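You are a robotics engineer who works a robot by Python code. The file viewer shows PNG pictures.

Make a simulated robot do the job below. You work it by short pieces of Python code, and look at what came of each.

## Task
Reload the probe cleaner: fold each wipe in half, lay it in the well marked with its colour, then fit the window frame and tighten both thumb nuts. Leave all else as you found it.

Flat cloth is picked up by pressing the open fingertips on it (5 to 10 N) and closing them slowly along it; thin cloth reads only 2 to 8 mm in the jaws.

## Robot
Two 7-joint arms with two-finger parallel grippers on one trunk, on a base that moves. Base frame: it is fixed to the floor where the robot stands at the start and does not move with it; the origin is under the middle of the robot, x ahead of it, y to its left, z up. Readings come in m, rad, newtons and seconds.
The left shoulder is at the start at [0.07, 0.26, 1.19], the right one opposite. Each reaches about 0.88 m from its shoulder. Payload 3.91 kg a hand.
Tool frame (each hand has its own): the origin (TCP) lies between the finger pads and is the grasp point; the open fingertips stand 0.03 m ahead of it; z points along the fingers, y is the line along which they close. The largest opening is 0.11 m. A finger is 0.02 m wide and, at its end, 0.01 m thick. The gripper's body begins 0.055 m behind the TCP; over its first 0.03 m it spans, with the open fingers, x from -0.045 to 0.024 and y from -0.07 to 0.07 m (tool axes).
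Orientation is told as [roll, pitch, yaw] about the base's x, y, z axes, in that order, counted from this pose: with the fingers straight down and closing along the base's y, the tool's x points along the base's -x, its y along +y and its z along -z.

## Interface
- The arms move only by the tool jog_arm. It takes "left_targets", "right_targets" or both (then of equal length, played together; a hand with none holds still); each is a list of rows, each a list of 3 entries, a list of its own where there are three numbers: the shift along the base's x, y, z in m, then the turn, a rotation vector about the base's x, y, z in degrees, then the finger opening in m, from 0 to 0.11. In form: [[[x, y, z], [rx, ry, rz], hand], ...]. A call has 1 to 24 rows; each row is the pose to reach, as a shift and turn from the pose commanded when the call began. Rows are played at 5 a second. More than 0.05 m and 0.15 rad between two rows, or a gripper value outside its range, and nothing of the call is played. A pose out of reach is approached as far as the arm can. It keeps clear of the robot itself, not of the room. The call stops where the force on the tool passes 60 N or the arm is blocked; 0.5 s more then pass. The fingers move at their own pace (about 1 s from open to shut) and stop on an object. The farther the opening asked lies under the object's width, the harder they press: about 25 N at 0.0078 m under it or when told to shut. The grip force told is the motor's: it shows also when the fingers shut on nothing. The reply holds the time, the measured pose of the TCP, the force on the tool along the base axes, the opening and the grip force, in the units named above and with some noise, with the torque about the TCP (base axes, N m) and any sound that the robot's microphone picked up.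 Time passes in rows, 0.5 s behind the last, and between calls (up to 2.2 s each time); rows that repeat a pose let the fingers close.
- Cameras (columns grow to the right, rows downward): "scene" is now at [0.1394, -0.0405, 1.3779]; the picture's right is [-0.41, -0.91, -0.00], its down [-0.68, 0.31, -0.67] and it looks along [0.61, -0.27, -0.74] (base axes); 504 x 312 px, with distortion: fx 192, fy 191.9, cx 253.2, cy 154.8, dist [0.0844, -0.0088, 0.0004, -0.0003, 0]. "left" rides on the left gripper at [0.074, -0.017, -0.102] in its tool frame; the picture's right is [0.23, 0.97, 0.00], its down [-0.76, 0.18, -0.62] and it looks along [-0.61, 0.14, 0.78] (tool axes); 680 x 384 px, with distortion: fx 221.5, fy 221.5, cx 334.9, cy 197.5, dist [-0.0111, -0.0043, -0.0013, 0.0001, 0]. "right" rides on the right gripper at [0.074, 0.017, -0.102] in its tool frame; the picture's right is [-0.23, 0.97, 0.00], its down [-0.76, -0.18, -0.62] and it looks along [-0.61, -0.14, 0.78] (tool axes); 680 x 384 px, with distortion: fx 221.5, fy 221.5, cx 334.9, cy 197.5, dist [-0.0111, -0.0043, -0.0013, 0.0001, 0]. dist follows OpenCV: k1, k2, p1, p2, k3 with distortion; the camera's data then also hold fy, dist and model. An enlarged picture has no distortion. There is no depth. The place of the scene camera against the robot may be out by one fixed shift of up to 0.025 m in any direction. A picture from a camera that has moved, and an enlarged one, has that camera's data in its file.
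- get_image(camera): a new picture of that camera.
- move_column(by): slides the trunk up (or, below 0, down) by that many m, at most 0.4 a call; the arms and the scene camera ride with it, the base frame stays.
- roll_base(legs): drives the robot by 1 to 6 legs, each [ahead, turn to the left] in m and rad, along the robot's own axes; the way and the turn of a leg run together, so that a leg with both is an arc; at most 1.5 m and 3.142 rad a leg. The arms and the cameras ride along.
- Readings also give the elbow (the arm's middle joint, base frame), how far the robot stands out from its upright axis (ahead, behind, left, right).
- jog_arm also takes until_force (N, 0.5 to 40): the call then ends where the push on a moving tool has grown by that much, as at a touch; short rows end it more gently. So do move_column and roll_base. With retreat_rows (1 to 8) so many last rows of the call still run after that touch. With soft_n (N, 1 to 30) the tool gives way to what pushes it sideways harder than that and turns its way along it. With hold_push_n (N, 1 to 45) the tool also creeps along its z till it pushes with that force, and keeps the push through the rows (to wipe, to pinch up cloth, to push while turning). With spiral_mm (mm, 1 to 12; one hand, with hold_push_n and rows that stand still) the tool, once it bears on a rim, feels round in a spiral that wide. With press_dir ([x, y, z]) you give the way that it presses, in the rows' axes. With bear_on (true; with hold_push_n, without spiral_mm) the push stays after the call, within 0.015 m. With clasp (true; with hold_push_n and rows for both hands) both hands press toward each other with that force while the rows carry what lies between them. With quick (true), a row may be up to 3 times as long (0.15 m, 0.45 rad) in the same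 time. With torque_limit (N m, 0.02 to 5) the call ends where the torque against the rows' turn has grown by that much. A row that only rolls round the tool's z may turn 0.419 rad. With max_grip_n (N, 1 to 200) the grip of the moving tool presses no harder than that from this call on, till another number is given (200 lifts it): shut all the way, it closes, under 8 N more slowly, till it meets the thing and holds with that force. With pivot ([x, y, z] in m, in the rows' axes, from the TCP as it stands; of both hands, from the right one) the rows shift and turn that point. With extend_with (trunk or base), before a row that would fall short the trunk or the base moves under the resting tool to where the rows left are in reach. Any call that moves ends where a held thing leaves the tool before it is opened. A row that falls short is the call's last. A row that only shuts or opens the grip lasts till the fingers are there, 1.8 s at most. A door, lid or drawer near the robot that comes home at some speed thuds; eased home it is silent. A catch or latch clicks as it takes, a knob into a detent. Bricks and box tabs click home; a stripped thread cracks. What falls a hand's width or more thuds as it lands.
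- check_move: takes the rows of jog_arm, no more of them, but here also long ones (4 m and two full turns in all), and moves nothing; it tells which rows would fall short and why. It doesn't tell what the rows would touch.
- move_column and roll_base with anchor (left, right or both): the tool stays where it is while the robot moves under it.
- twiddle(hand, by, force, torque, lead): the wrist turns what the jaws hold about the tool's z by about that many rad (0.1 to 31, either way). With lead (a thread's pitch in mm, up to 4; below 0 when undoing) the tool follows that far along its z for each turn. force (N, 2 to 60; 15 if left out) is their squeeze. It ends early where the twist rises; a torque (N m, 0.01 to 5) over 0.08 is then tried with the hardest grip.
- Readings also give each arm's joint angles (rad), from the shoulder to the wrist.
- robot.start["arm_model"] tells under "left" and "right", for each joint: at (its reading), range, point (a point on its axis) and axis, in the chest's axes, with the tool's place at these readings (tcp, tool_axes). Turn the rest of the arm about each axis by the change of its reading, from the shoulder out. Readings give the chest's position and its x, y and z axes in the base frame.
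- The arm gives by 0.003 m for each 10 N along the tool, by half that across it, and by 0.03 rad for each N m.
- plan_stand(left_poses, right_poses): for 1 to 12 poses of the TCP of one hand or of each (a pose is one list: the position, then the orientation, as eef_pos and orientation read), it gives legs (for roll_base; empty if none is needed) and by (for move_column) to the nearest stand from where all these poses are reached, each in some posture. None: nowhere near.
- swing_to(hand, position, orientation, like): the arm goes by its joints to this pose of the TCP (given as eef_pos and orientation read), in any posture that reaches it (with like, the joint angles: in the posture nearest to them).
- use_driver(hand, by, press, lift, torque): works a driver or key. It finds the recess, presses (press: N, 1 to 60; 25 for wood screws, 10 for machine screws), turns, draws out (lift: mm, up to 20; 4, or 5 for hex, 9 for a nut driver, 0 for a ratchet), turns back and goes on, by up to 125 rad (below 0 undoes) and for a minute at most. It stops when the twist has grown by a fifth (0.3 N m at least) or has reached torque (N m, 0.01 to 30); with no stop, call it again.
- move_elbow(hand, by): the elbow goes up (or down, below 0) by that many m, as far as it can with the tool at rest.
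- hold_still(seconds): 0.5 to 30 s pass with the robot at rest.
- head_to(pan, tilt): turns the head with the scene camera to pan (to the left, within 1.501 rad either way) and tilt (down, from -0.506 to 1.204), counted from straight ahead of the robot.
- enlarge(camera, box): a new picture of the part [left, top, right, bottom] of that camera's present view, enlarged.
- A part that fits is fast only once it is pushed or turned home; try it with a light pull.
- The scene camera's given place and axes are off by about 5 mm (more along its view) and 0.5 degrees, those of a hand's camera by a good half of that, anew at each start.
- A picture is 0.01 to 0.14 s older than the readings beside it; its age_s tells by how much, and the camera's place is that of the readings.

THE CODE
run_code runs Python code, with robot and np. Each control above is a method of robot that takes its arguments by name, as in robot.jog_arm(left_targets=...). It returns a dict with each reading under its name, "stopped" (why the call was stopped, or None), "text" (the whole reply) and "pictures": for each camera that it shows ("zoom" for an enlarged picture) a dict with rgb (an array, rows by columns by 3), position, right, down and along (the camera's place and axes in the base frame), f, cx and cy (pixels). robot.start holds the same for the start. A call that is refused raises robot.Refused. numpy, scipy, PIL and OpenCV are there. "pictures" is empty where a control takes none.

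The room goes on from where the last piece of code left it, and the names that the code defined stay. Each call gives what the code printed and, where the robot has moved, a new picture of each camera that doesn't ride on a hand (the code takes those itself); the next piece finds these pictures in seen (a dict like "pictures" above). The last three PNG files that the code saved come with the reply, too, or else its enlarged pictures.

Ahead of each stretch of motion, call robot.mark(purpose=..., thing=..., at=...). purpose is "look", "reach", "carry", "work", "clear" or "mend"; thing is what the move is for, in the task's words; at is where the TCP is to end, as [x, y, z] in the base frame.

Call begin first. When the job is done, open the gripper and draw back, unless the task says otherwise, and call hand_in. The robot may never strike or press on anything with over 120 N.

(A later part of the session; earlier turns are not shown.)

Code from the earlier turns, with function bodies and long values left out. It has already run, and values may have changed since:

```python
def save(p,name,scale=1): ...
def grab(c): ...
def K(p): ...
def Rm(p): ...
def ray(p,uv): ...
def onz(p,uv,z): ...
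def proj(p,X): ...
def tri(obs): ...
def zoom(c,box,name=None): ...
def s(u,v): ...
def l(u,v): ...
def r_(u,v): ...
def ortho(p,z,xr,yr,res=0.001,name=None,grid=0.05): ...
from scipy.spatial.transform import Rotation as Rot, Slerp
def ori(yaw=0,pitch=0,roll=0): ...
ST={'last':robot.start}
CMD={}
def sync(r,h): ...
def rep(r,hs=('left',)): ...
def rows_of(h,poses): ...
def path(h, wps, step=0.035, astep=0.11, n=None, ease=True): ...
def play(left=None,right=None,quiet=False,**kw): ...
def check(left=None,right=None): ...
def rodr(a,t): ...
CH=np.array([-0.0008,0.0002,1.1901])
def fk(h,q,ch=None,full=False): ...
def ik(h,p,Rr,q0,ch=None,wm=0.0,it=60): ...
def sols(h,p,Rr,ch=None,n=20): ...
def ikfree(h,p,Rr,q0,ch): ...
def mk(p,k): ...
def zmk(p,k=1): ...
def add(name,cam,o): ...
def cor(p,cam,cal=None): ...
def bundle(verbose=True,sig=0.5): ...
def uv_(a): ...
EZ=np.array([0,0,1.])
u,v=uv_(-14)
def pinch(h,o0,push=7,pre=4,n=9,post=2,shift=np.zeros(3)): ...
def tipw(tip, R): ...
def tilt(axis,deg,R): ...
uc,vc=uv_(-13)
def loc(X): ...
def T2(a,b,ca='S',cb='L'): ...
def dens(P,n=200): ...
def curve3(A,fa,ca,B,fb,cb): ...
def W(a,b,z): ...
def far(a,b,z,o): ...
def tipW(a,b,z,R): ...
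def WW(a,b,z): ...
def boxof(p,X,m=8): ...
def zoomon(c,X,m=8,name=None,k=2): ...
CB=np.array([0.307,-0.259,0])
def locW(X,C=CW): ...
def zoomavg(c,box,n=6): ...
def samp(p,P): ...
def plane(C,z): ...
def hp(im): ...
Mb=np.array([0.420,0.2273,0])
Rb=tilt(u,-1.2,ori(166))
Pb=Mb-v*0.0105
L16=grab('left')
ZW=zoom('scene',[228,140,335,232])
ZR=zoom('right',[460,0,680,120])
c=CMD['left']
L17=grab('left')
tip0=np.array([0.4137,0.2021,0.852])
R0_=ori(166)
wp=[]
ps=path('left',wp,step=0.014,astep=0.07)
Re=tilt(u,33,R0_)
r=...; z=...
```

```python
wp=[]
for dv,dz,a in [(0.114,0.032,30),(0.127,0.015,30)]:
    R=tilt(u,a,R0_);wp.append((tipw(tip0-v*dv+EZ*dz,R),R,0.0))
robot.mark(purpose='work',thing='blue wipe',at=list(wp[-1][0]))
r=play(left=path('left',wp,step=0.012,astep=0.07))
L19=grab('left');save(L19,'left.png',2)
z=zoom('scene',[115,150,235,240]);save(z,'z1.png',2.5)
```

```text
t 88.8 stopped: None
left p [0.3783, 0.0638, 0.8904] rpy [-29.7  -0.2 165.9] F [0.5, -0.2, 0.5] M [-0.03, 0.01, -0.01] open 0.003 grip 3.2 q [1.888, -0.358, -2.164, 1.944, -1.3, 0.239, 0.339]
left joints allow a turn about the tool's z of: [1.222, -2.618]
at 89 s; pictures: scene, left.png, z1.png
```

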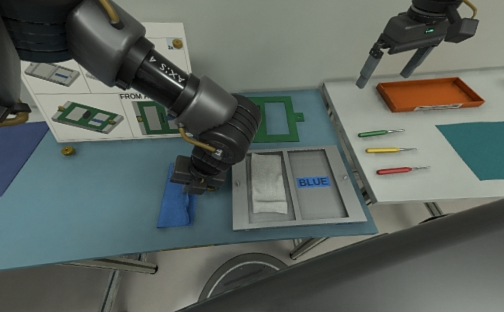

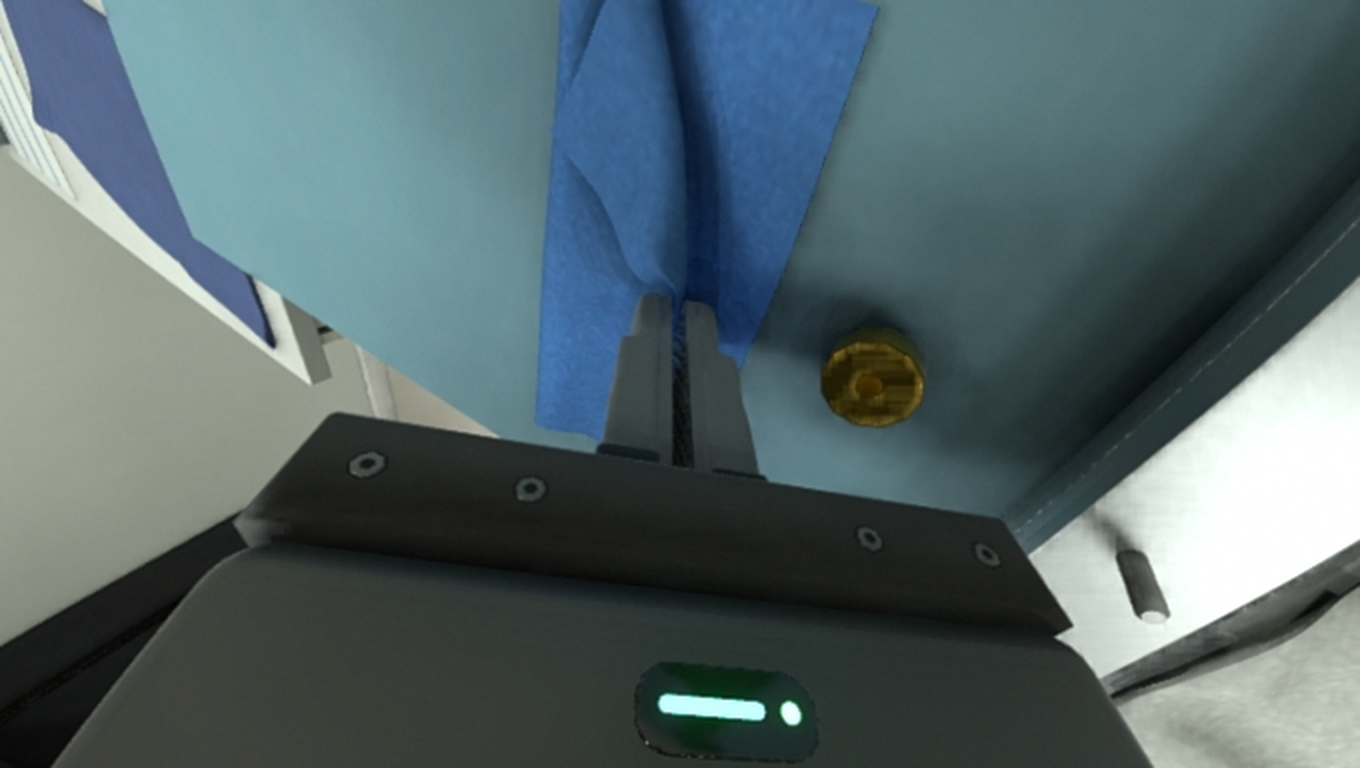

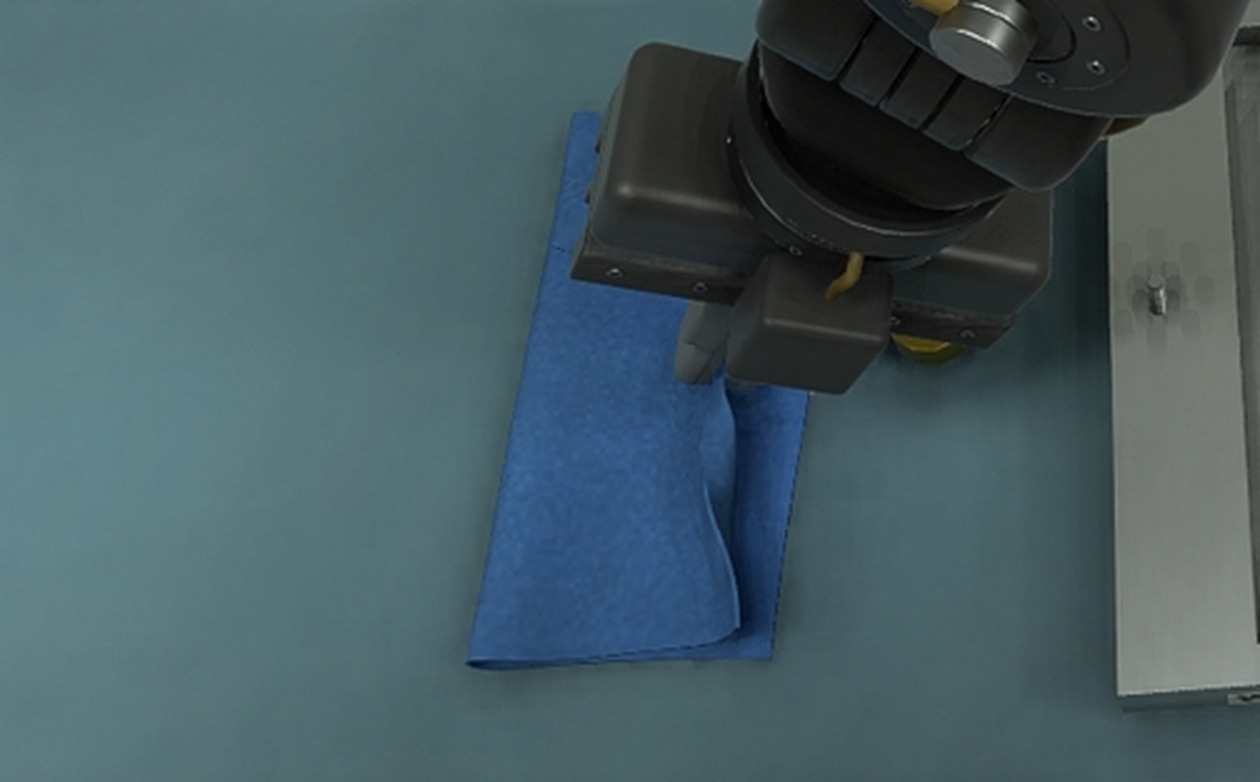

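```python
O=np.array([0.2923,0.0773,0.851])
zz=mk(z,2.5);l19=mk(L19,2)
print(loc(onz(cor(z,'S'),[zz(466,663)[1],zz(772,658)[1],zz(572,113)[1]],0.852)))
X,e=T2(zz(553,247),l19(568,157));print('far corner',loc(X),e)
def tb(a,b,zt,ang,o,yaw=166):
    R=tilt(u,ang,ori(yaw));return (tipw(W(a,b,zt),R),R,o)
ps=[tb(0.087,0.023,0.869,28,0.012),tb(0.087,0.024,0.872,24,0.022),tb(0.087,0.026,0.874,19,0.030),tb(0.087,0.030,0.875,13,0.034),tb(0.087,0.036,0.875,7,0.034),tb(0.087,0.042,0.874,3,0.032),tb(0.087,0.046,0.873,0,0.03)]
robot.mark(purpose='clear',thing='blue wipe',at=list(ps[-1][0]))
r=play(left=ps)
L20=grab('left');save(L20,'left.png',2)
z=zoom('scene',[115,150,235,240]);save(z,'z1.png',2.5)
```

```text
[[ 0.0026  0.0875  0.001 ]
 [-0.0007  0.0016  0.001 ]
 [ 0.1847  0.0904  0.001 ]]
far corner [[0.1246 0.0777 0.0128]] 0.004273854473125714
t 90.9 stopped: None
left p [0.3863, 0.0996, 0.8998] rpy [  0.1   0.2 165.5] F [-0.5, 0.2, -0.2] M [-0.01, -0.02, -0.01] open 0.0301 grip 0.0 q [1.876, 0.164, -2.087, 2.21, -1.019, -0.023, 0.138]
left joints allow a turn about the tool's z of: [3.142, -2.793]
at 91 s; pictures: scene, left.png, z1.png
```

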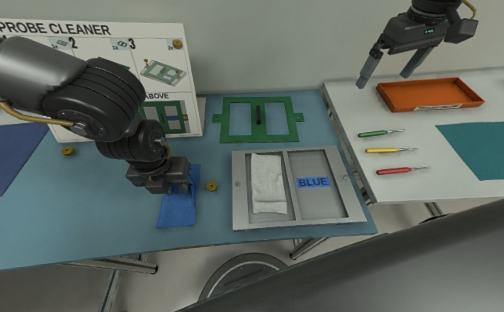

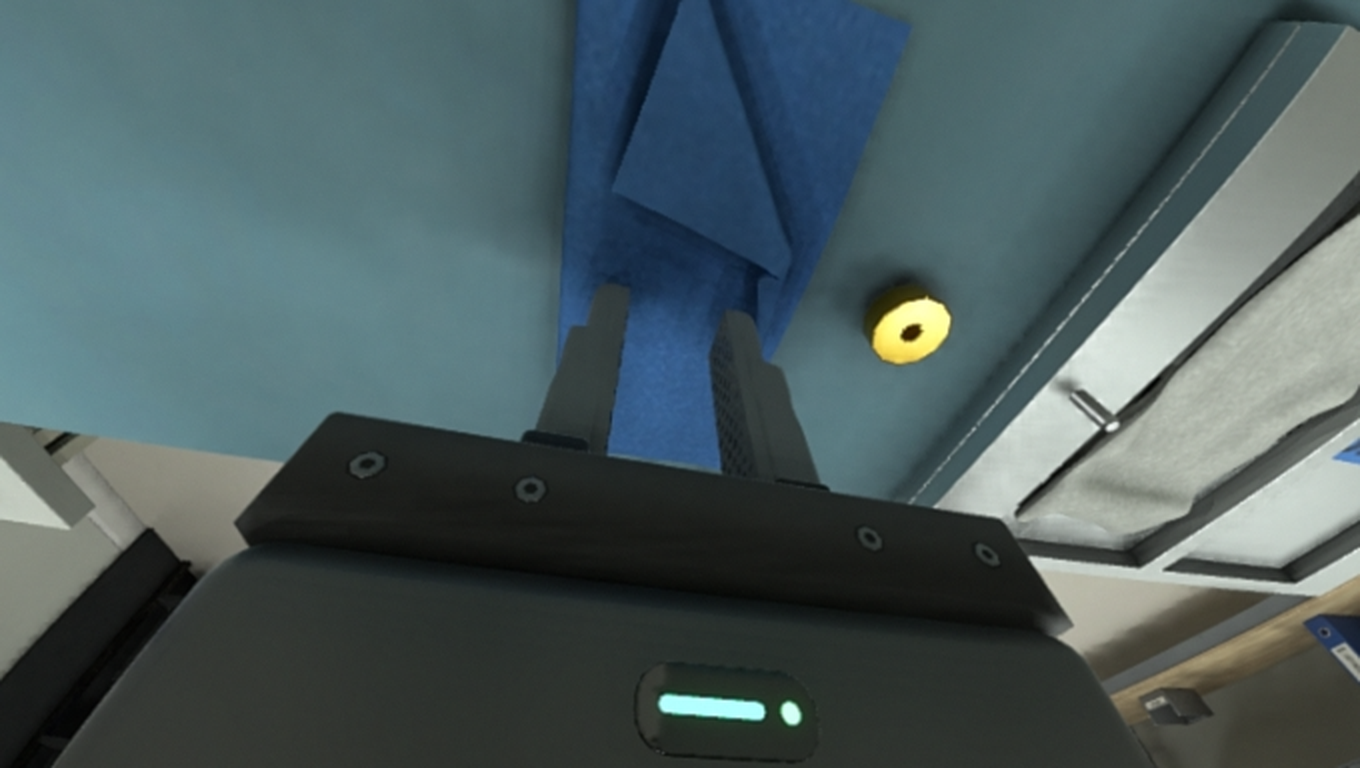

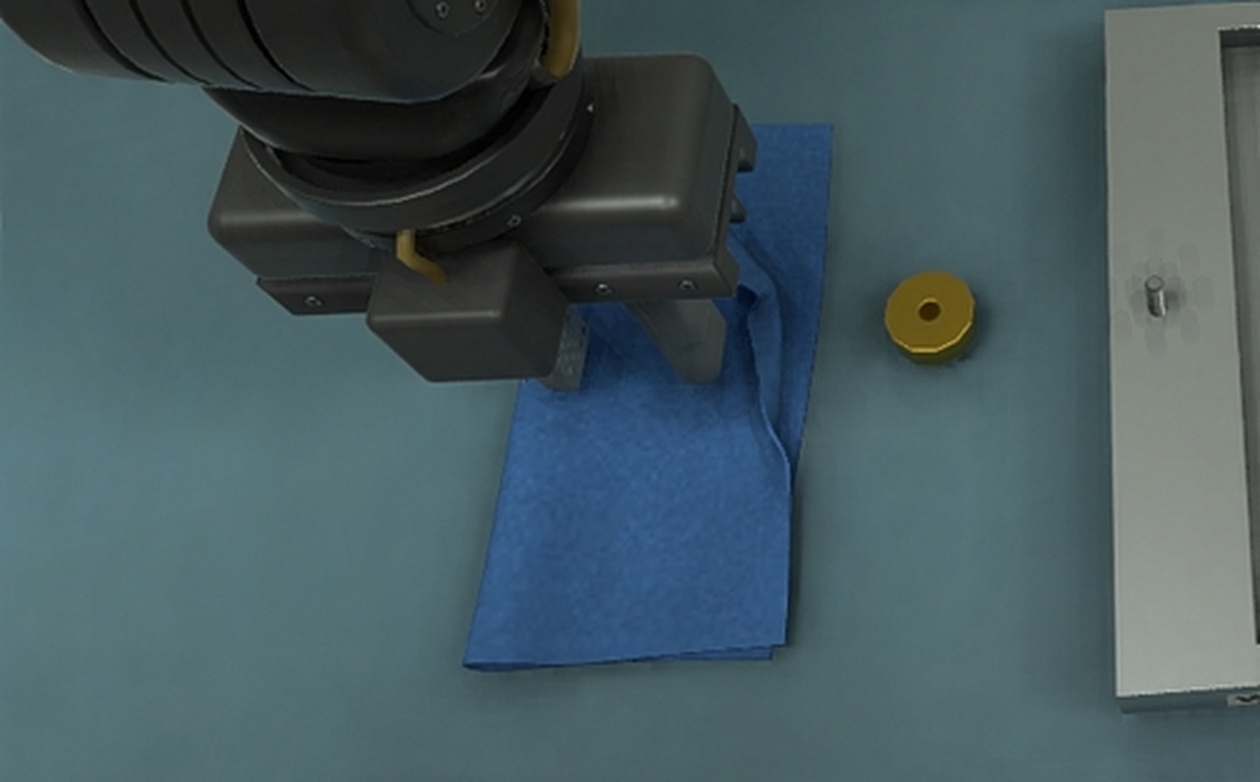

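```python
l20=mk(L20,2)
for zt in [0.858,0.864,0.87]: print(zt,loc(onz(cor(L20,'L'),[l20(612,190)[1],l20(700,235)[1],l20(780,277)[1],l20(700,0)[1]],zt))[:,:2].ravel())
ps=[tb(0.087,0.047,0.866,0,0.02),tb(0.088,0.048,0.861,0,0.012),tb(0.092,0.048,0.859,0,0.008),tb(0.099,0.048,0.8585,0,0.008),tb(0.107,0.047,0.8585,0,0.008),tb(0.115,0.046,0.8585,0,0.008),tb(0.123,0.044,0.8585,0,0.008),tb(0.131,0.041,0.8585,0,0.008),tb(0.138,0.037,0.859,0,0.008),tb(0.143,0.033,0.860,0,0.008)]
robot.mark(purpose='work',thing='blue wipe',at=list(ps[-1][0]))
r=play(left=ps)
print(loc(r['left_eef_pos']))
L21=grab('left');save(L21,'left.png',2)
z=zoom('scene',[115,150,235,240]);save(z,'z1.png',2.5)
```

```text
0.858 [0.1192 0.0713 0.1118 0.0412 0.104  0.0103 0.1678 0.0565]
0.864 [0.1208 0.0709 0.1138 0.0421 0.1062 0.0124 0.1674 0.0567]
0.87 [0.1224 0.0705 0.1157 0.043  0.1085 0.0146 0.1671 0.0569]
t 93.4 stopped: None
left p [0.4382, 0.0736, 0.887] rpy [  0.1   0.1 165.5] F [-0.2, -0.2, 0.1] M [-0.01, -0.03, -0.01] open 0.0076 grip 0.1 q [1.831, 0.115, -2.091, 1.963, -1.023, 0.061, -0.026]
left joints allow a turn about the tool's z of: [2.967, -2.967]
[[0.1425 0.0317 0.036 ]]
at 93 s; pictures: scene, left.png, z1.png
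```

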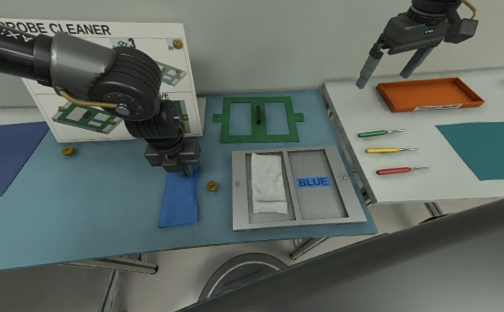

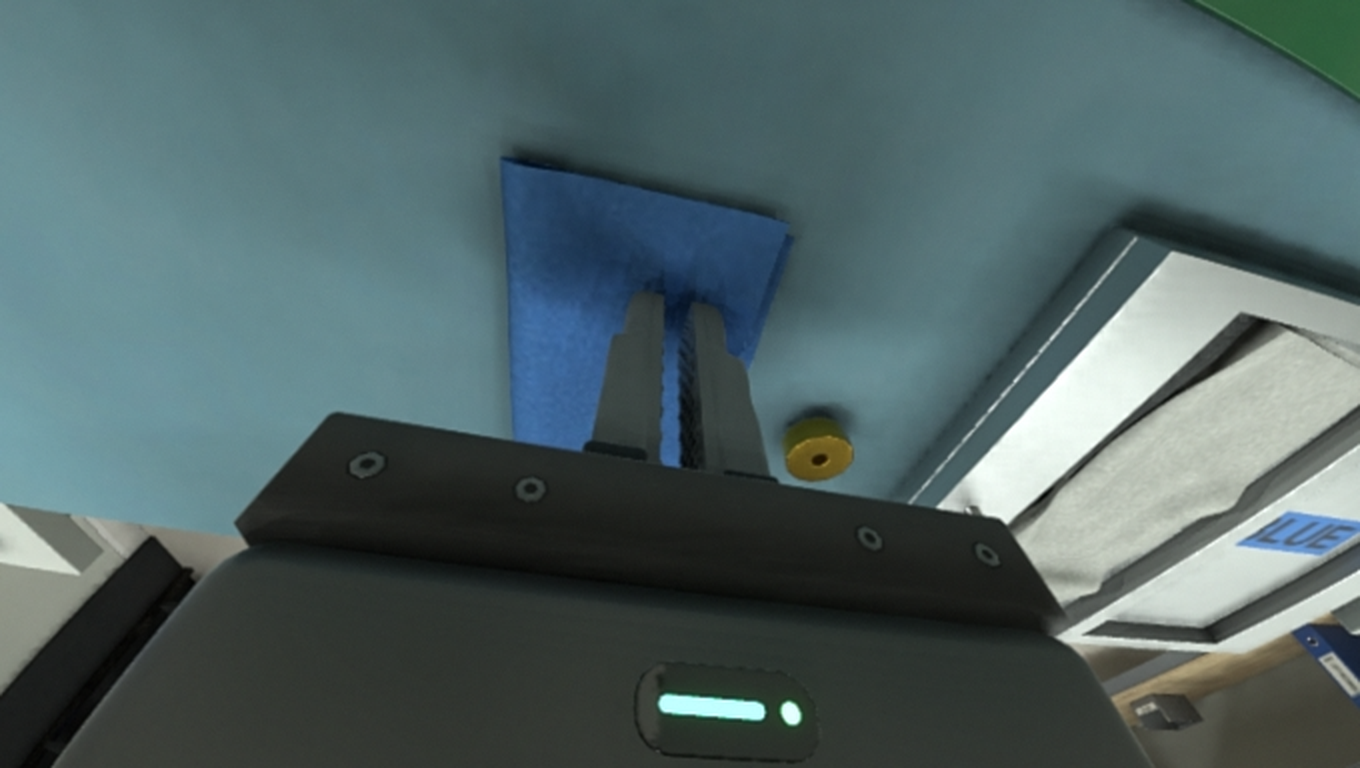

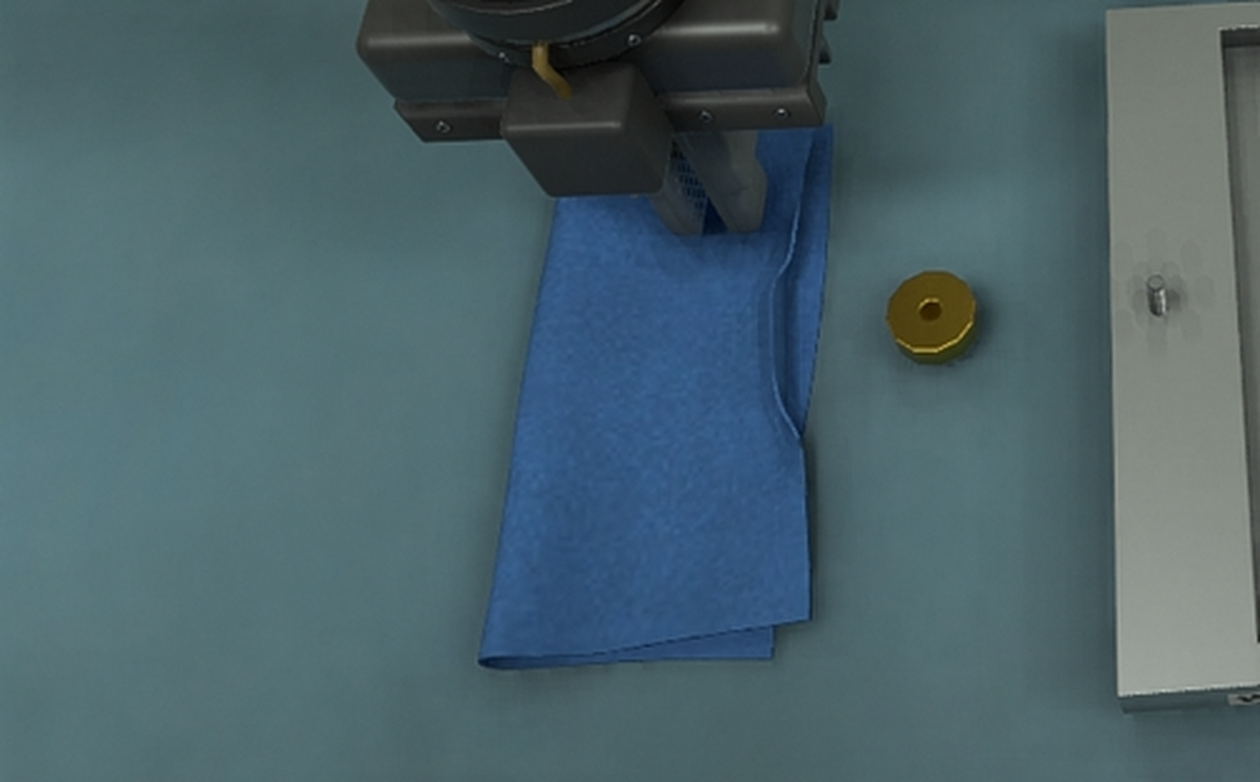

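```python
Rp=tilt(v,-1.7,ori(76))
c=CMD['left']
ps=path('left',[(W(0.138,0.035,0.91),ori(158),0.012),(W(0.07,0.042,0.925),ori(108),0.035),(tipW(0.0185,0.040,0.878,Rp),ori(78),0.049),(tipW(0.0185,0.040,0.864,Rp),Rp,0.049)],n=17)
r=check(left=ps+[(tipW(0.0185,0.040,0.85,Rp),Rp,0.049)])
if 'every row' in r['text']:
    robot.mark(purpose='reach',thing='blue wipe',at=list(W(0.0185,0.04,0.882)))
    r=play(left=ps)
    print(loc(r['left_eef_pos']))
    r=play(left=path('left',[(tipW(0.0185,0.040,0.846,Rp),None,None)],step=0.004,ease=False),until_force=3)
    print(loc(r['left_eef_pos']))
    L22=grab('left');save(L22,'left.png',2)
    z=zoom('scene',[115,150,235,240]);save(z,'z1.png',2.5)
```

```text
every row is in reach
t 97.6 stopped: None
left p [0.3183, 0.111, 0.8907] rpy [-1.3  0.1 75.7] F [0.0, -0.1, 0.5] M [0.03, -0.01, -0.02] open 0.0487 grip 0.0 q [1.874, 0.07, -2.124, 2.445, -1.0, -0.204, -1.155]
left joints allow a turn about the tool's z of: [1.745, -4.189]
[[0.0171 0.039  0.0397]]
t 99.1 stopped: stopped in row 5 (left hand): the force on the tool changed by as much as was asked; the commanded pose now lies on the row's line, as far along as the tool got
left p [0.3187, 0.1111, 0.8807] rpy [-1.5  0.1 75.7] F [0.3, 0.7, 1.4] M [-0.01, 0.0, 0.0] open 0.0487 grip 0.1 q [1.847, 0.066, -2.138, 2.433, -1.005, -0.229, -1.164]
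left joints allow a turn about the tool's z of: [1.745, -4.189] | stopped in row 5 (left hand): the force on the tool changed by as much as was asked; the commanded pose now lies on the row's line, as far along as the tool got
[[0.0174 0.0392 0.0297]]
at 99 s; pictures: scene, left.png, z1.png
```

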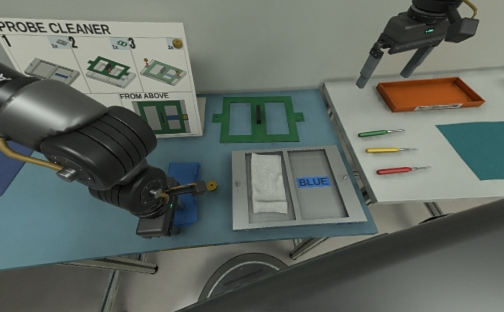

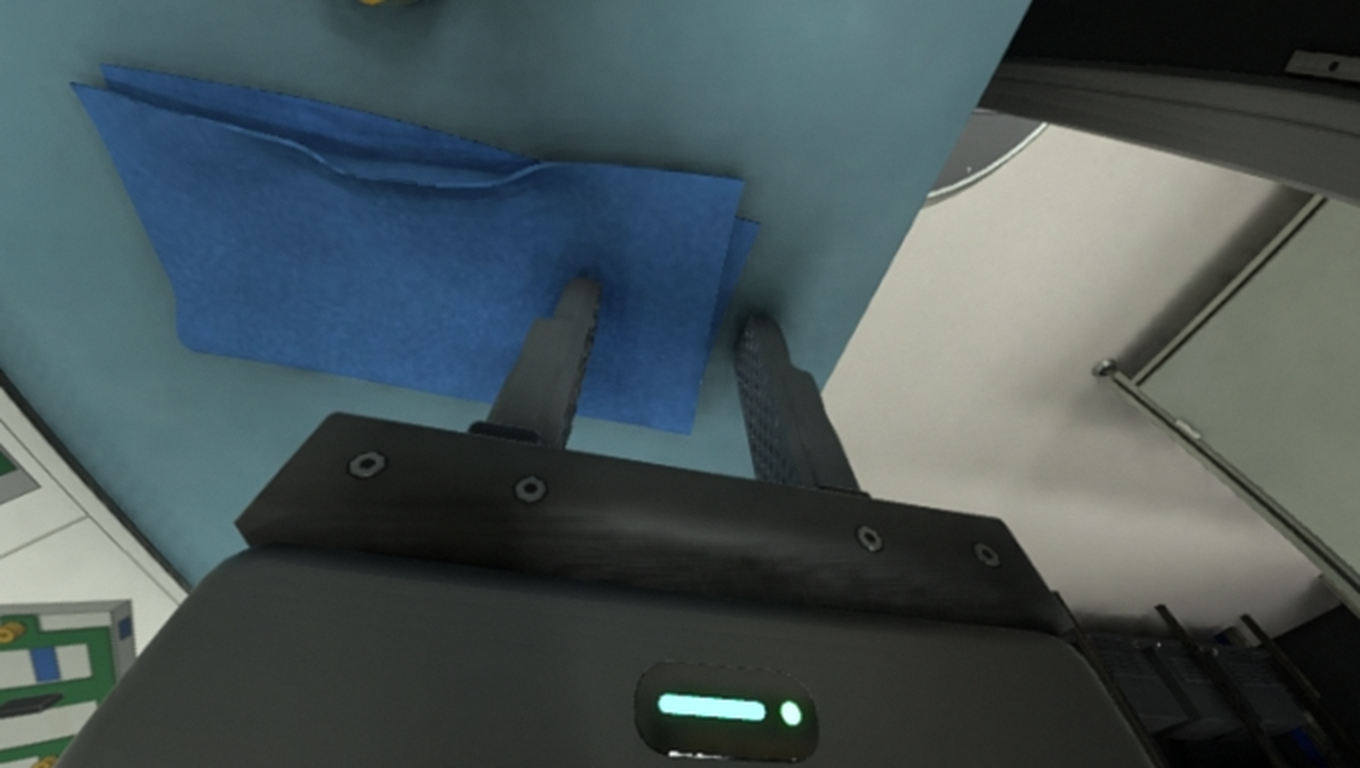

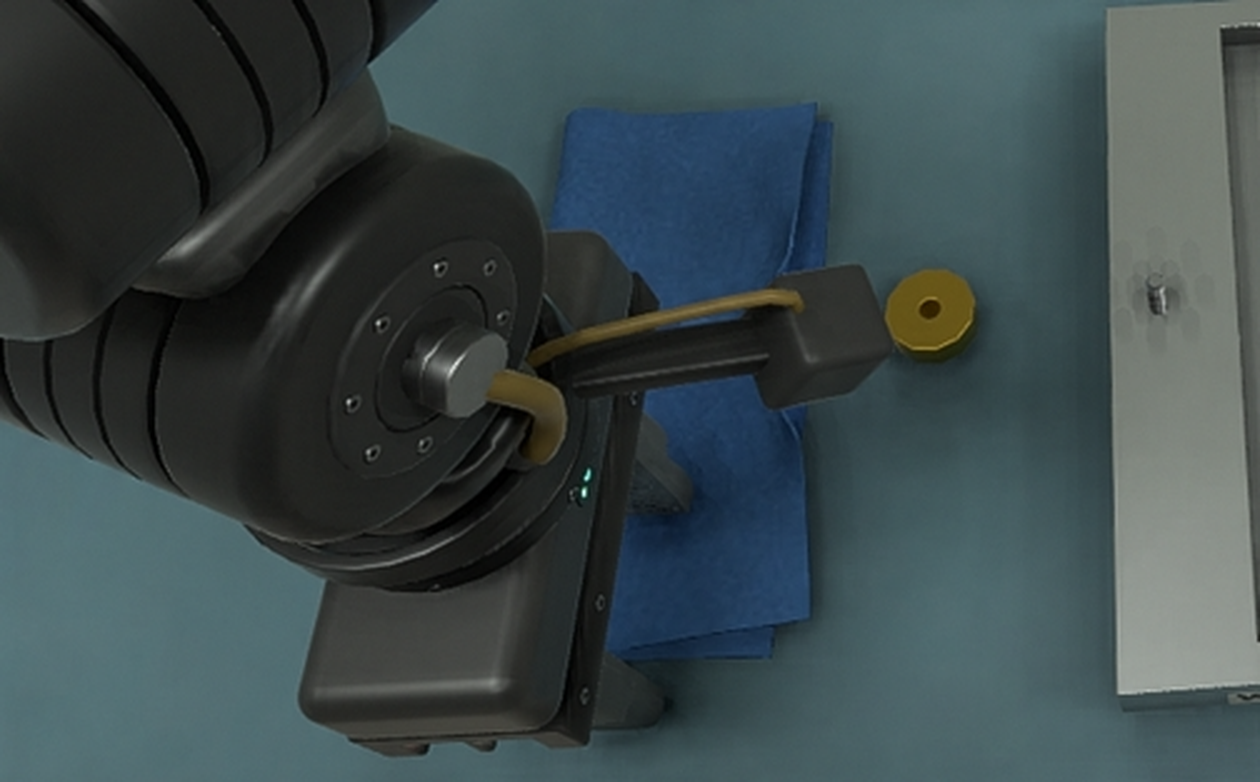

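```python
robot.mark(purpose='work',thing='blue wipe',at=list(W(0.034,0.043,0.881)))
c=CMD['left']
ps=[(c['p'],c['R'],0.049)]*2+[(c['p']+v*0.0015*i+u*0.0004*i,c['R'],0.049-0.004*i) for i in range(1,4)]
p1=ps[-1][0]
ps+=[(p1+u*0.00205*i,c['R'],max(0,0.037-0.0042*i)) for i in range(1,10)]
ps+=[(ps[-1][0],c['R'],0.0)]
r=play(left=ps,hold_push_n=6)
print(loc(r['left_eef_pos']))
L22=grab('left');save(L22,'left.png',2)
z=zoom('scene',[115,150,235,240]);save(z,'z1.png',2.5)
```

```text
t 102.3 stopped: None
left p [0.3364, 0.1105, 0.8804] rpy [-1.1  0.2 75.3] F [-2.6, 1.0, 5.5] M [-0.04, 0.02, 0.0] open 0.0038 grip 24.7 q [1.847, 0.11, -2.133, 2.372, -1.004, -0.183, -1.264]
left joints allow a turn about the tool's z of: [1.745, -4.189]
[[0.0348 0.0429 0.0294]]
at 102 s; pictures: scene, left.png, z1.png
```

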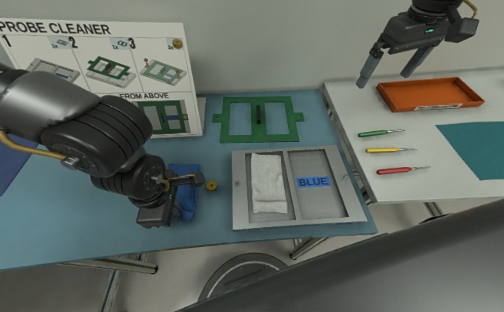

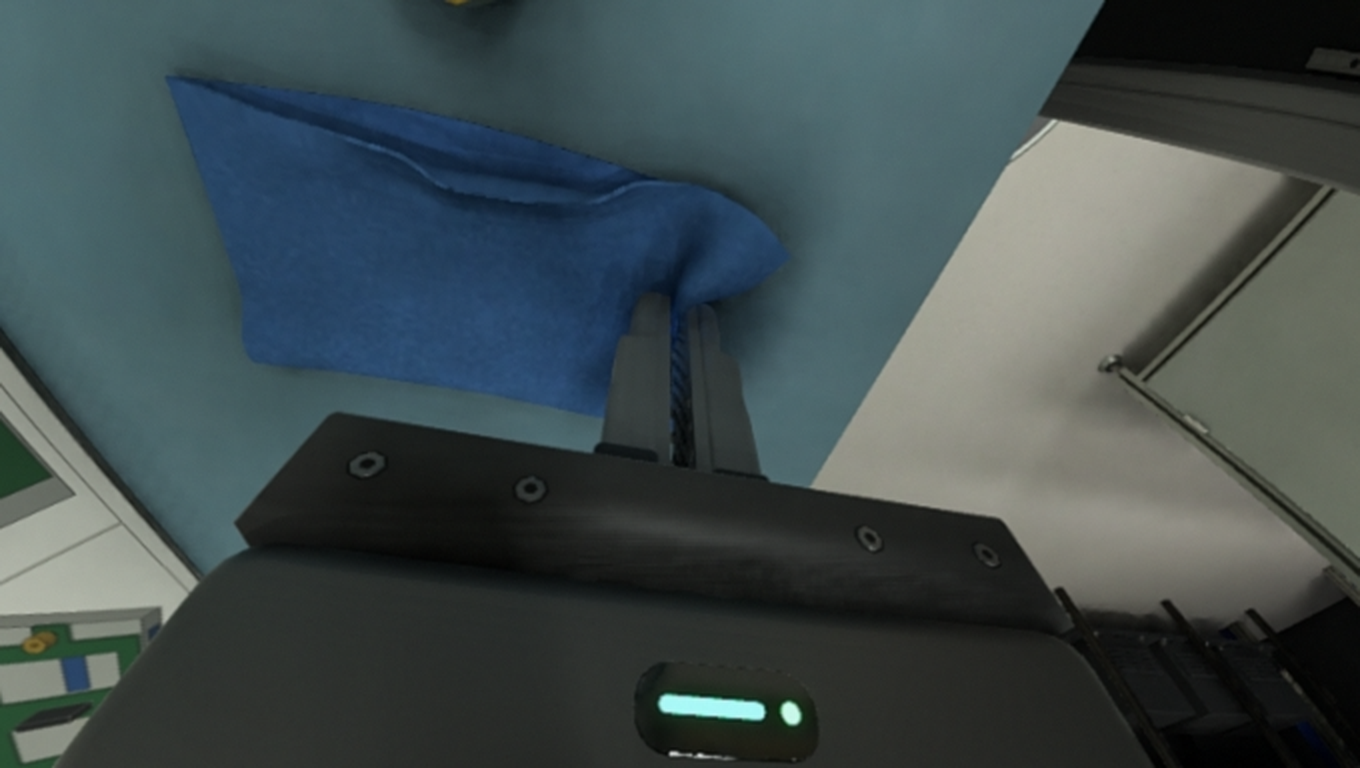

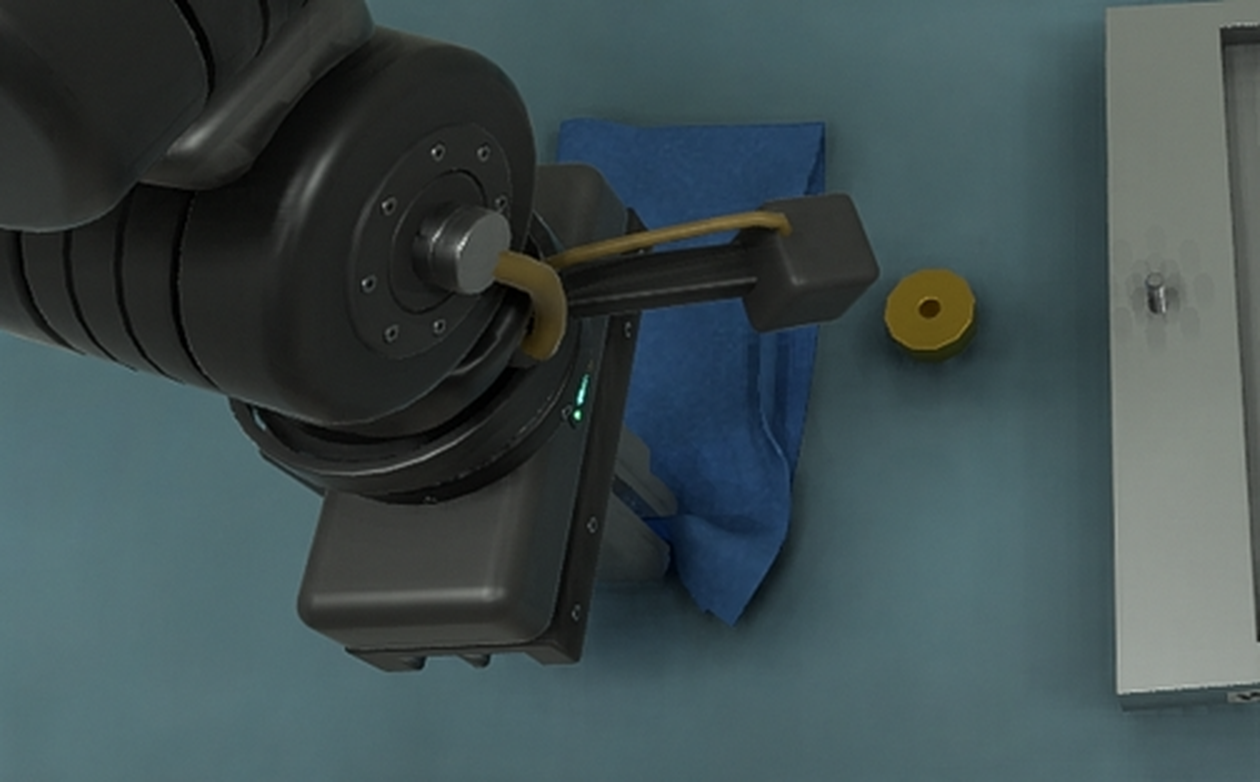

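```python
def WB(a,b,z): return CB+uc*a+vc*b+EZ*z
CB=np.array([0.3077,-0.2565,0])
qn=np.array(ST['last']['left_joint angles']);print(ST['last']['chest position'],ST['last']['robot x, y, heading'])
K_=dict(Bhi=(WB(0.125,0,1.065),77),Bend=(WB(-0.06,0,0.895),77),frame=([0.596,-0.187,0.885],164),ctrHi=([0.3215,-0.194,0.96],167),ctr=([0.3215,-0.194,0.905],167),nut1=([0.378,0.015,0.883],167),nut2=([0.615,0.386,0.883],167),sL=([0.355,-0.052,0.91],167),sLhi=([0.355,-0.052,0.96],167),sR=([0.289,-0.334,0.91],167),sRhi=([0.289,-0.334,0.96],167))
for th in [-0.55,-0.62,-0.7]:
  for dz in [0,0.06]:
    Rz=Rot.from_euler('z',-th);out=[]
    for nm,(p,y) in K_.items():
        q,e,mg=ikfree('left',Rz.apply(p),Rz*ori(y),qn,CH+[0,0,dz])
        out.append('%s %.2f%s(j7 %.1f)'%(nm,mg,'' if e<1e-3 else ' X%.3f'%e,q[6]))
    print(th,dz,' '.join(out))
def pl(p,y): return list(map(float,p))+[0,0,float(np.radians(y))]
try:
    print(robot.plan_stand(left_poses=[pl(p,y) for p,y in K_.values()])['text'])
except Exception as e: print(e)
```

```text
[-0.0002, 0.0, 1.1897] [0.0043, 0.0003, -0.003]
-0.55 0 Bhi 0.29(j7 -1.2) Bend 0.10(j7 -0.6) frame 0.37(j7 -0.2) ctrHi 0.34(j7 0.9) ctr 0.32(j7 0.8) nut1 0.00 X0.019(j7 0.8) nut2 0.07(j7 -1.2) sL 0.05(j7 0.9) sLhi 0.01(j7 0.9) sR 0.00(j7 0.6) sRhi 0.01(j7 0.7)
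-0.55 0.06 Bhi 0.29(j7 -1.2) Bend 0.08(j7 -0.7) frame 0.38(j7 -0.2) ctrHi 0.32(j7 0.8) ctr 0.31(j7 0.8) nut1 0.07(j7 0.7) nut2 0.26(j7 -1.2) sL 0.14(j7 0.8) sLhi 0.06(j7 0.9) sR 0.00 X0.007(j7 0.6) sRhi 0.00 X0.002(j7 0.6)
-0.62 0 Bhi 0.37(j7 -1.1) Bend 0.16(j7 -0.6) frame 0.37(j7 -0.1) ctrHi 0.38(j7 0.9) ctr 0.38(j7 0.9) nut1 0.00 X0.051(j7 0.8) nut2 0.64(j7 -1.0) sL 0.00 X0.007(j7 1.0) sLhi 0.00 X0.027(j7 1.0) sR 0.08(j7 0.7) sRhi 0.09(j7 0.7)
-0.62 0.06 Bhi 0.38(j7 -1.1) Bend 0.15(j7 -0.7) frame 0.39(j7 -0.2) ctrHi 0.38(j7 0.9) ctr 0.37(j7 0.8) nut1 0.01(j7 0.7) nut2 0.45(j7 -1.1) sL 0.08(j7 0.9) sLhi 0.00(j7 0.9) sR 0.07(j7 0.6) sRhi 0.08(j7 0.7)
-0.7 0 Bhi 0.42(j7 -1.1) Bend 0.23(j7 -0.5) frame 0.37(j7 -0.1) ctrHi 0.30(j7 1.0) ctr 0.34(j7 1.0) nut1 0.00 X0.086(j7 0.9) nut2 0.60(j7 -1.0) sL 0.00 X0.044(j7 1.0) sLhi 0.00 X0.066(j7 1.1) sR 0.17(j7 0.8) sRhi 0.19(j7 0.8)
-0.7 0.06 Bhi 0.42(j7 -1.1) Bend 0.22(j7 -0.6) frame 0.39(j7 -0.1) ctrHi 0.34(j7 1.0) ctr 0.41(j7 0.9) nut1 0.00 X0.024(j7 0.8) nut2 0.69(j7 -1.1) sL 0.00(j7 1.0) sLhi 0.00 X0.037(j7 1.0) sR 0.16(j7 0.7) sRhi 0.17(j7 0.7)
legs: [[0.0, -0.524]]
by: 0.0
at 102 s; pictures: scene
```

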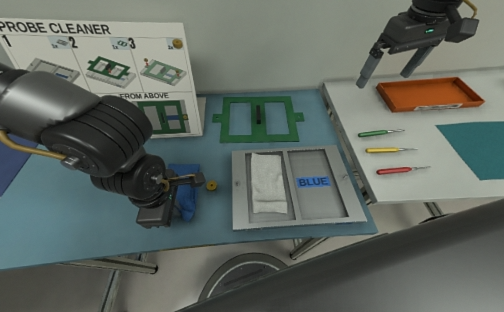

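```python
for th in [-0.58,-0.66,-0.74]:
  for back in [0.05,0.08,0.11]:
    d=-back*np.sinc(th/2/np.pi)*np.array([np.cos(th/2),np.sin(th/2),0])
    Rz=Rot.from_euler('z',-th);out=[]
    for nm,(p,y) in K_.items():
        q,e,mg=ikfree('left',Rz.apply(np.array(p)-d),Rz*ori(y),qn,CH)
        out.append('%s %.2f%s'%(nm,mg,'' if e<1e-3 else ' X%.3f'%e))
    print(th,back,' '.join(out))
```

```text
-0.58 0.05 Bhi 0.30 Bend 0.20 frame 0.35 ctrHi 0.42 ctr 0.40 nut1 0.09 nut2 0.04 sL 0.17 sLhi 0.13 sR 0.06 sRhi 0.07
-0.58 0.08 Bhi 0.26 Bend 0.23 frame 0.32 ctrHi 0.44 ctr 0.43 nut1 0.19 nut2 0.09 sL 0.26 sLhi 0.22 sR 0.07 sRhi 0.08
-0.58 0.11 Bhi 0.22 Bend 0.26 frame 0.02 ctrHi 0.43 ctr 0.42 nut1 0.29 nut2 0.15 sL 0.36 sLhi 0.32 sR 0.06 sRhi 0.07
-0.66 0.05 Bhi 0.39 Bend 0.27 frame 0.35 ctrHi 0.45 ctr 0.43 nut1 0.01 nut2 0.58 sL 0.09 sLhi 0.05 sR 0.16 sRhi 0.17
-0.66 0.08 Bhi 0.37 Bend 0.30 frame 0.33 ctrHi 0.44 ctr 0.43 nut1 0.11 nut2 0.04 sL 0.18 sLhi 0.15 sR 0.17 sRhi 0.18
-0.66 0.11 Bhi 0.32 Bend 0.33 frame 0.30 ctrHi 0.43 ctr 0.42 nut1 0.22 nut2 0.06 sL 0.28 sLhi 0.25 sR 0.17 sRhi 0.18
-0.74 0.05 Bhi 0.39 Bend 0.34 frame 0.35 ctrHi 0.38 ctr 0.42 nut1 0.00 X0.027 nut2 0.64 sL 0.02 sLhi 0.00 X0.013 sR 0.26 sRhi 0.27
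-0.74 0.08 Bhi 0.36 Bend 0.38 frame 0.34 ctrHi 0.44 ctr 0.42 nut1 0.04 nut2 0.66 sL 0.11 sLhi 0.07 sR 0.27 sRhi 0.28
-0.74 0.11 Bhi 0.33 Bend 0.41 frame 0.32 ctrHi 0.42 ctr 0.42 nut1 0.14 nut2 0.17 sL 0.21 sLhi 0.17 sR 0.28 sRhi 0.28
at 102 s; pictures: none, as the robot has not moved
```

```python
robot.mark(purpose='carry',thing='blue wipe',at=list(W(0.13,0.035,1.09)))
ps=path('left',[(W(0.039,0.043,0.905),None,0),(W(0.075,0.043,0.98),ori(76),0),(W(0.11,0.04,1.05),ori(77),0),(W(0.135,0.035,1.09),ori(82),0)],step=0.024)
r=play(left=ps)
L23=grab('left');save(L23,'left.png',2)
z=zoom('scene',[90,60,260,215]);save(z,'z1.png',2.5)
```

```text
t 105.4 stopped: None
left p [0.4335, 0.0791, 1.0893] rpy [-0.3 -0.2 82.3] F [-0.3, -0.2, 0.5] M [-0.03, -0.04, 0.01] open 0.0035 grip 24.6 q [2.276, 0.195, -1.936, 2.014, -1.079, 0.529, -1.454]
left joints allow a turn about the tool's z of: [1.571, -4.363]
at 106 s; pictures: scene, left.png, z1.png
```

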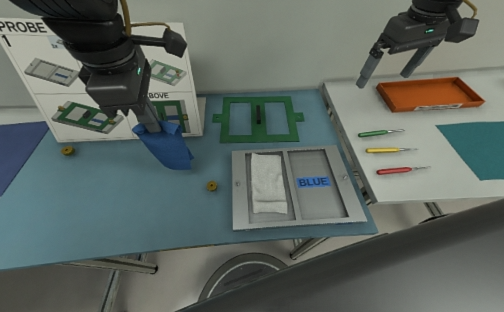

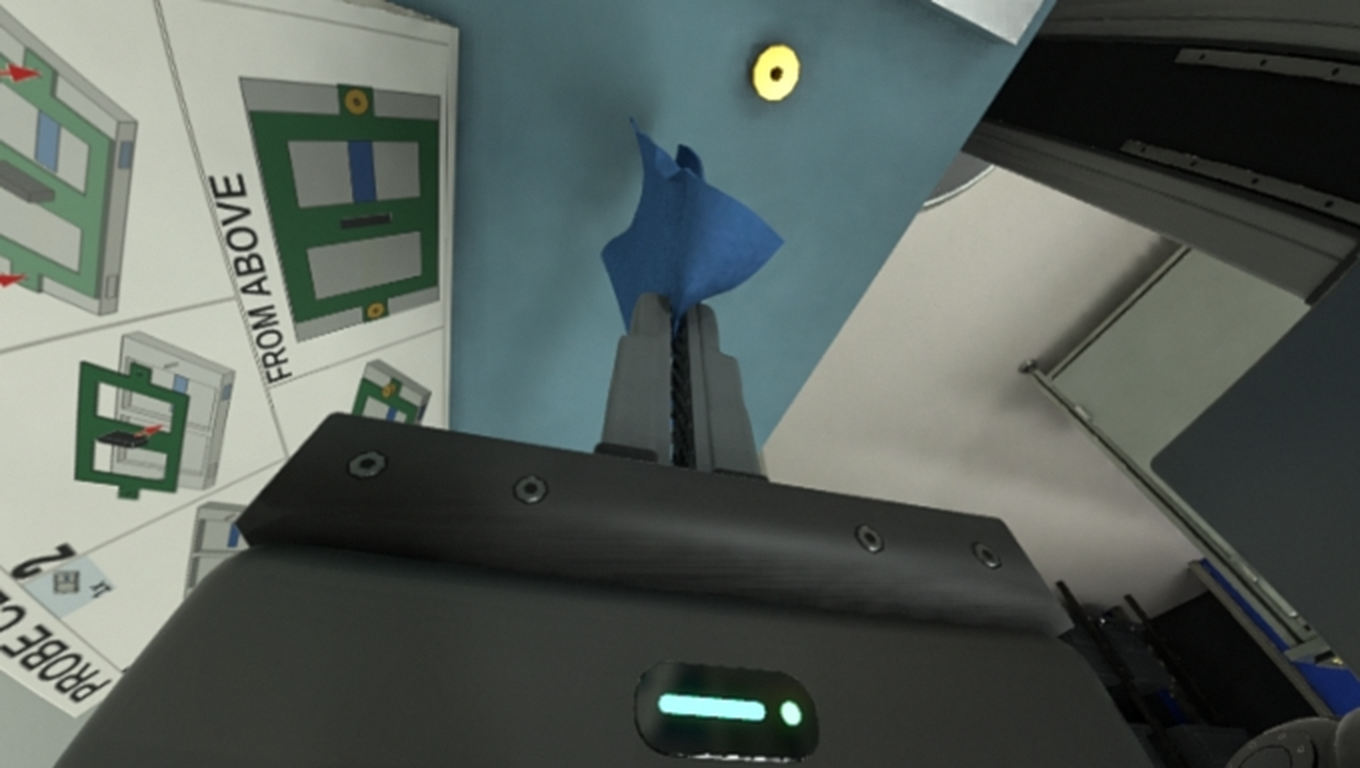

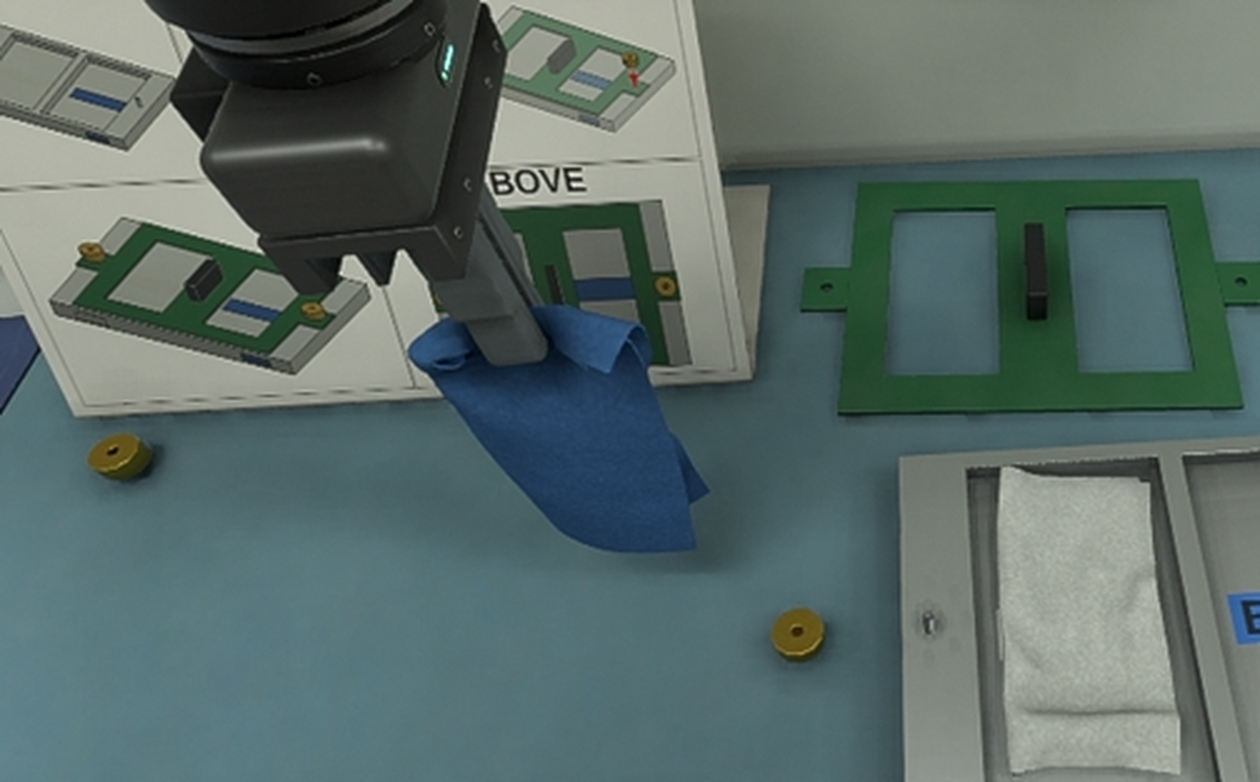

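```python
robot.mark(purpose='carry',thing='blue wipe',at=[0.30,-0.17,1.09])
r=robot.roll_base(legs=[[-0.10,-0.66]]);rep(r,('left','right'));ST['last']=r
print(r['robot x, y, heading'],r['chest position'],r['chest axes'])
robot.mark(purpose='look',thing='probe cleaner',at=list(r['left_eef_pos']))
r=robot.head_to(pan=0.25,tilt=0.9);ST['last']=r
sync(r,'left');sync(r,'right');rep(r)
S3=grab('scene');save(S3,'scene.png',2.5)
L24=grab('left');save(L24,'left.png',2)
ortho(cor(S3,'S'),0.872,(0.15,0.75),(-0.45,0.45),0.00075,'o1.png');
```

```text
t 108.4 stopped: None
left p [0.2939, -0.1767, 1.0897] rpy [-0.4 -0.3 43.6] F [-0.2, -1.0, -0.4] M [-0.01, 0.01, 0.0] open 0.0035 grip 24.7 q [2.274, 0.195, -1.936, 2.012, -1.079, 0.529, -1.461]
right p [-0.0285, -0.5975, 1.0756] rpy [ -0.1  -0.1 -38.4] F [0.7, 1.0, 0.0] M [0.0, 0.0, 0.02] open 0.1097 grip 0.0 q [-0.506, 2.283, 0.447, 1.96, -1.155, 0.49, 2.403]
[-0.0929, 0.0338, -0.668] [-0.0937, 0.0323, 1.1899] [[0.7835, -0.6215, 0.0004], [0.6215, 0.7835, 0.0006], [-0.0007, -0.0002, 1.0]]
t 109.8 stopped: None
left p [0.2951, -0.1767, 1.0892] rpy [-0.4 -0.3 43.6] F [-0.3, 0.0, -0.5] M [-0.02, -0.03, 0.01] open 0.0035 grip 25.1 q [2.274, 0.195, -1.936, 2.012, -1.079, 0.529, -1.461]
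at 110 s; pictures: scene, scene.png, left.png, o1.png
```

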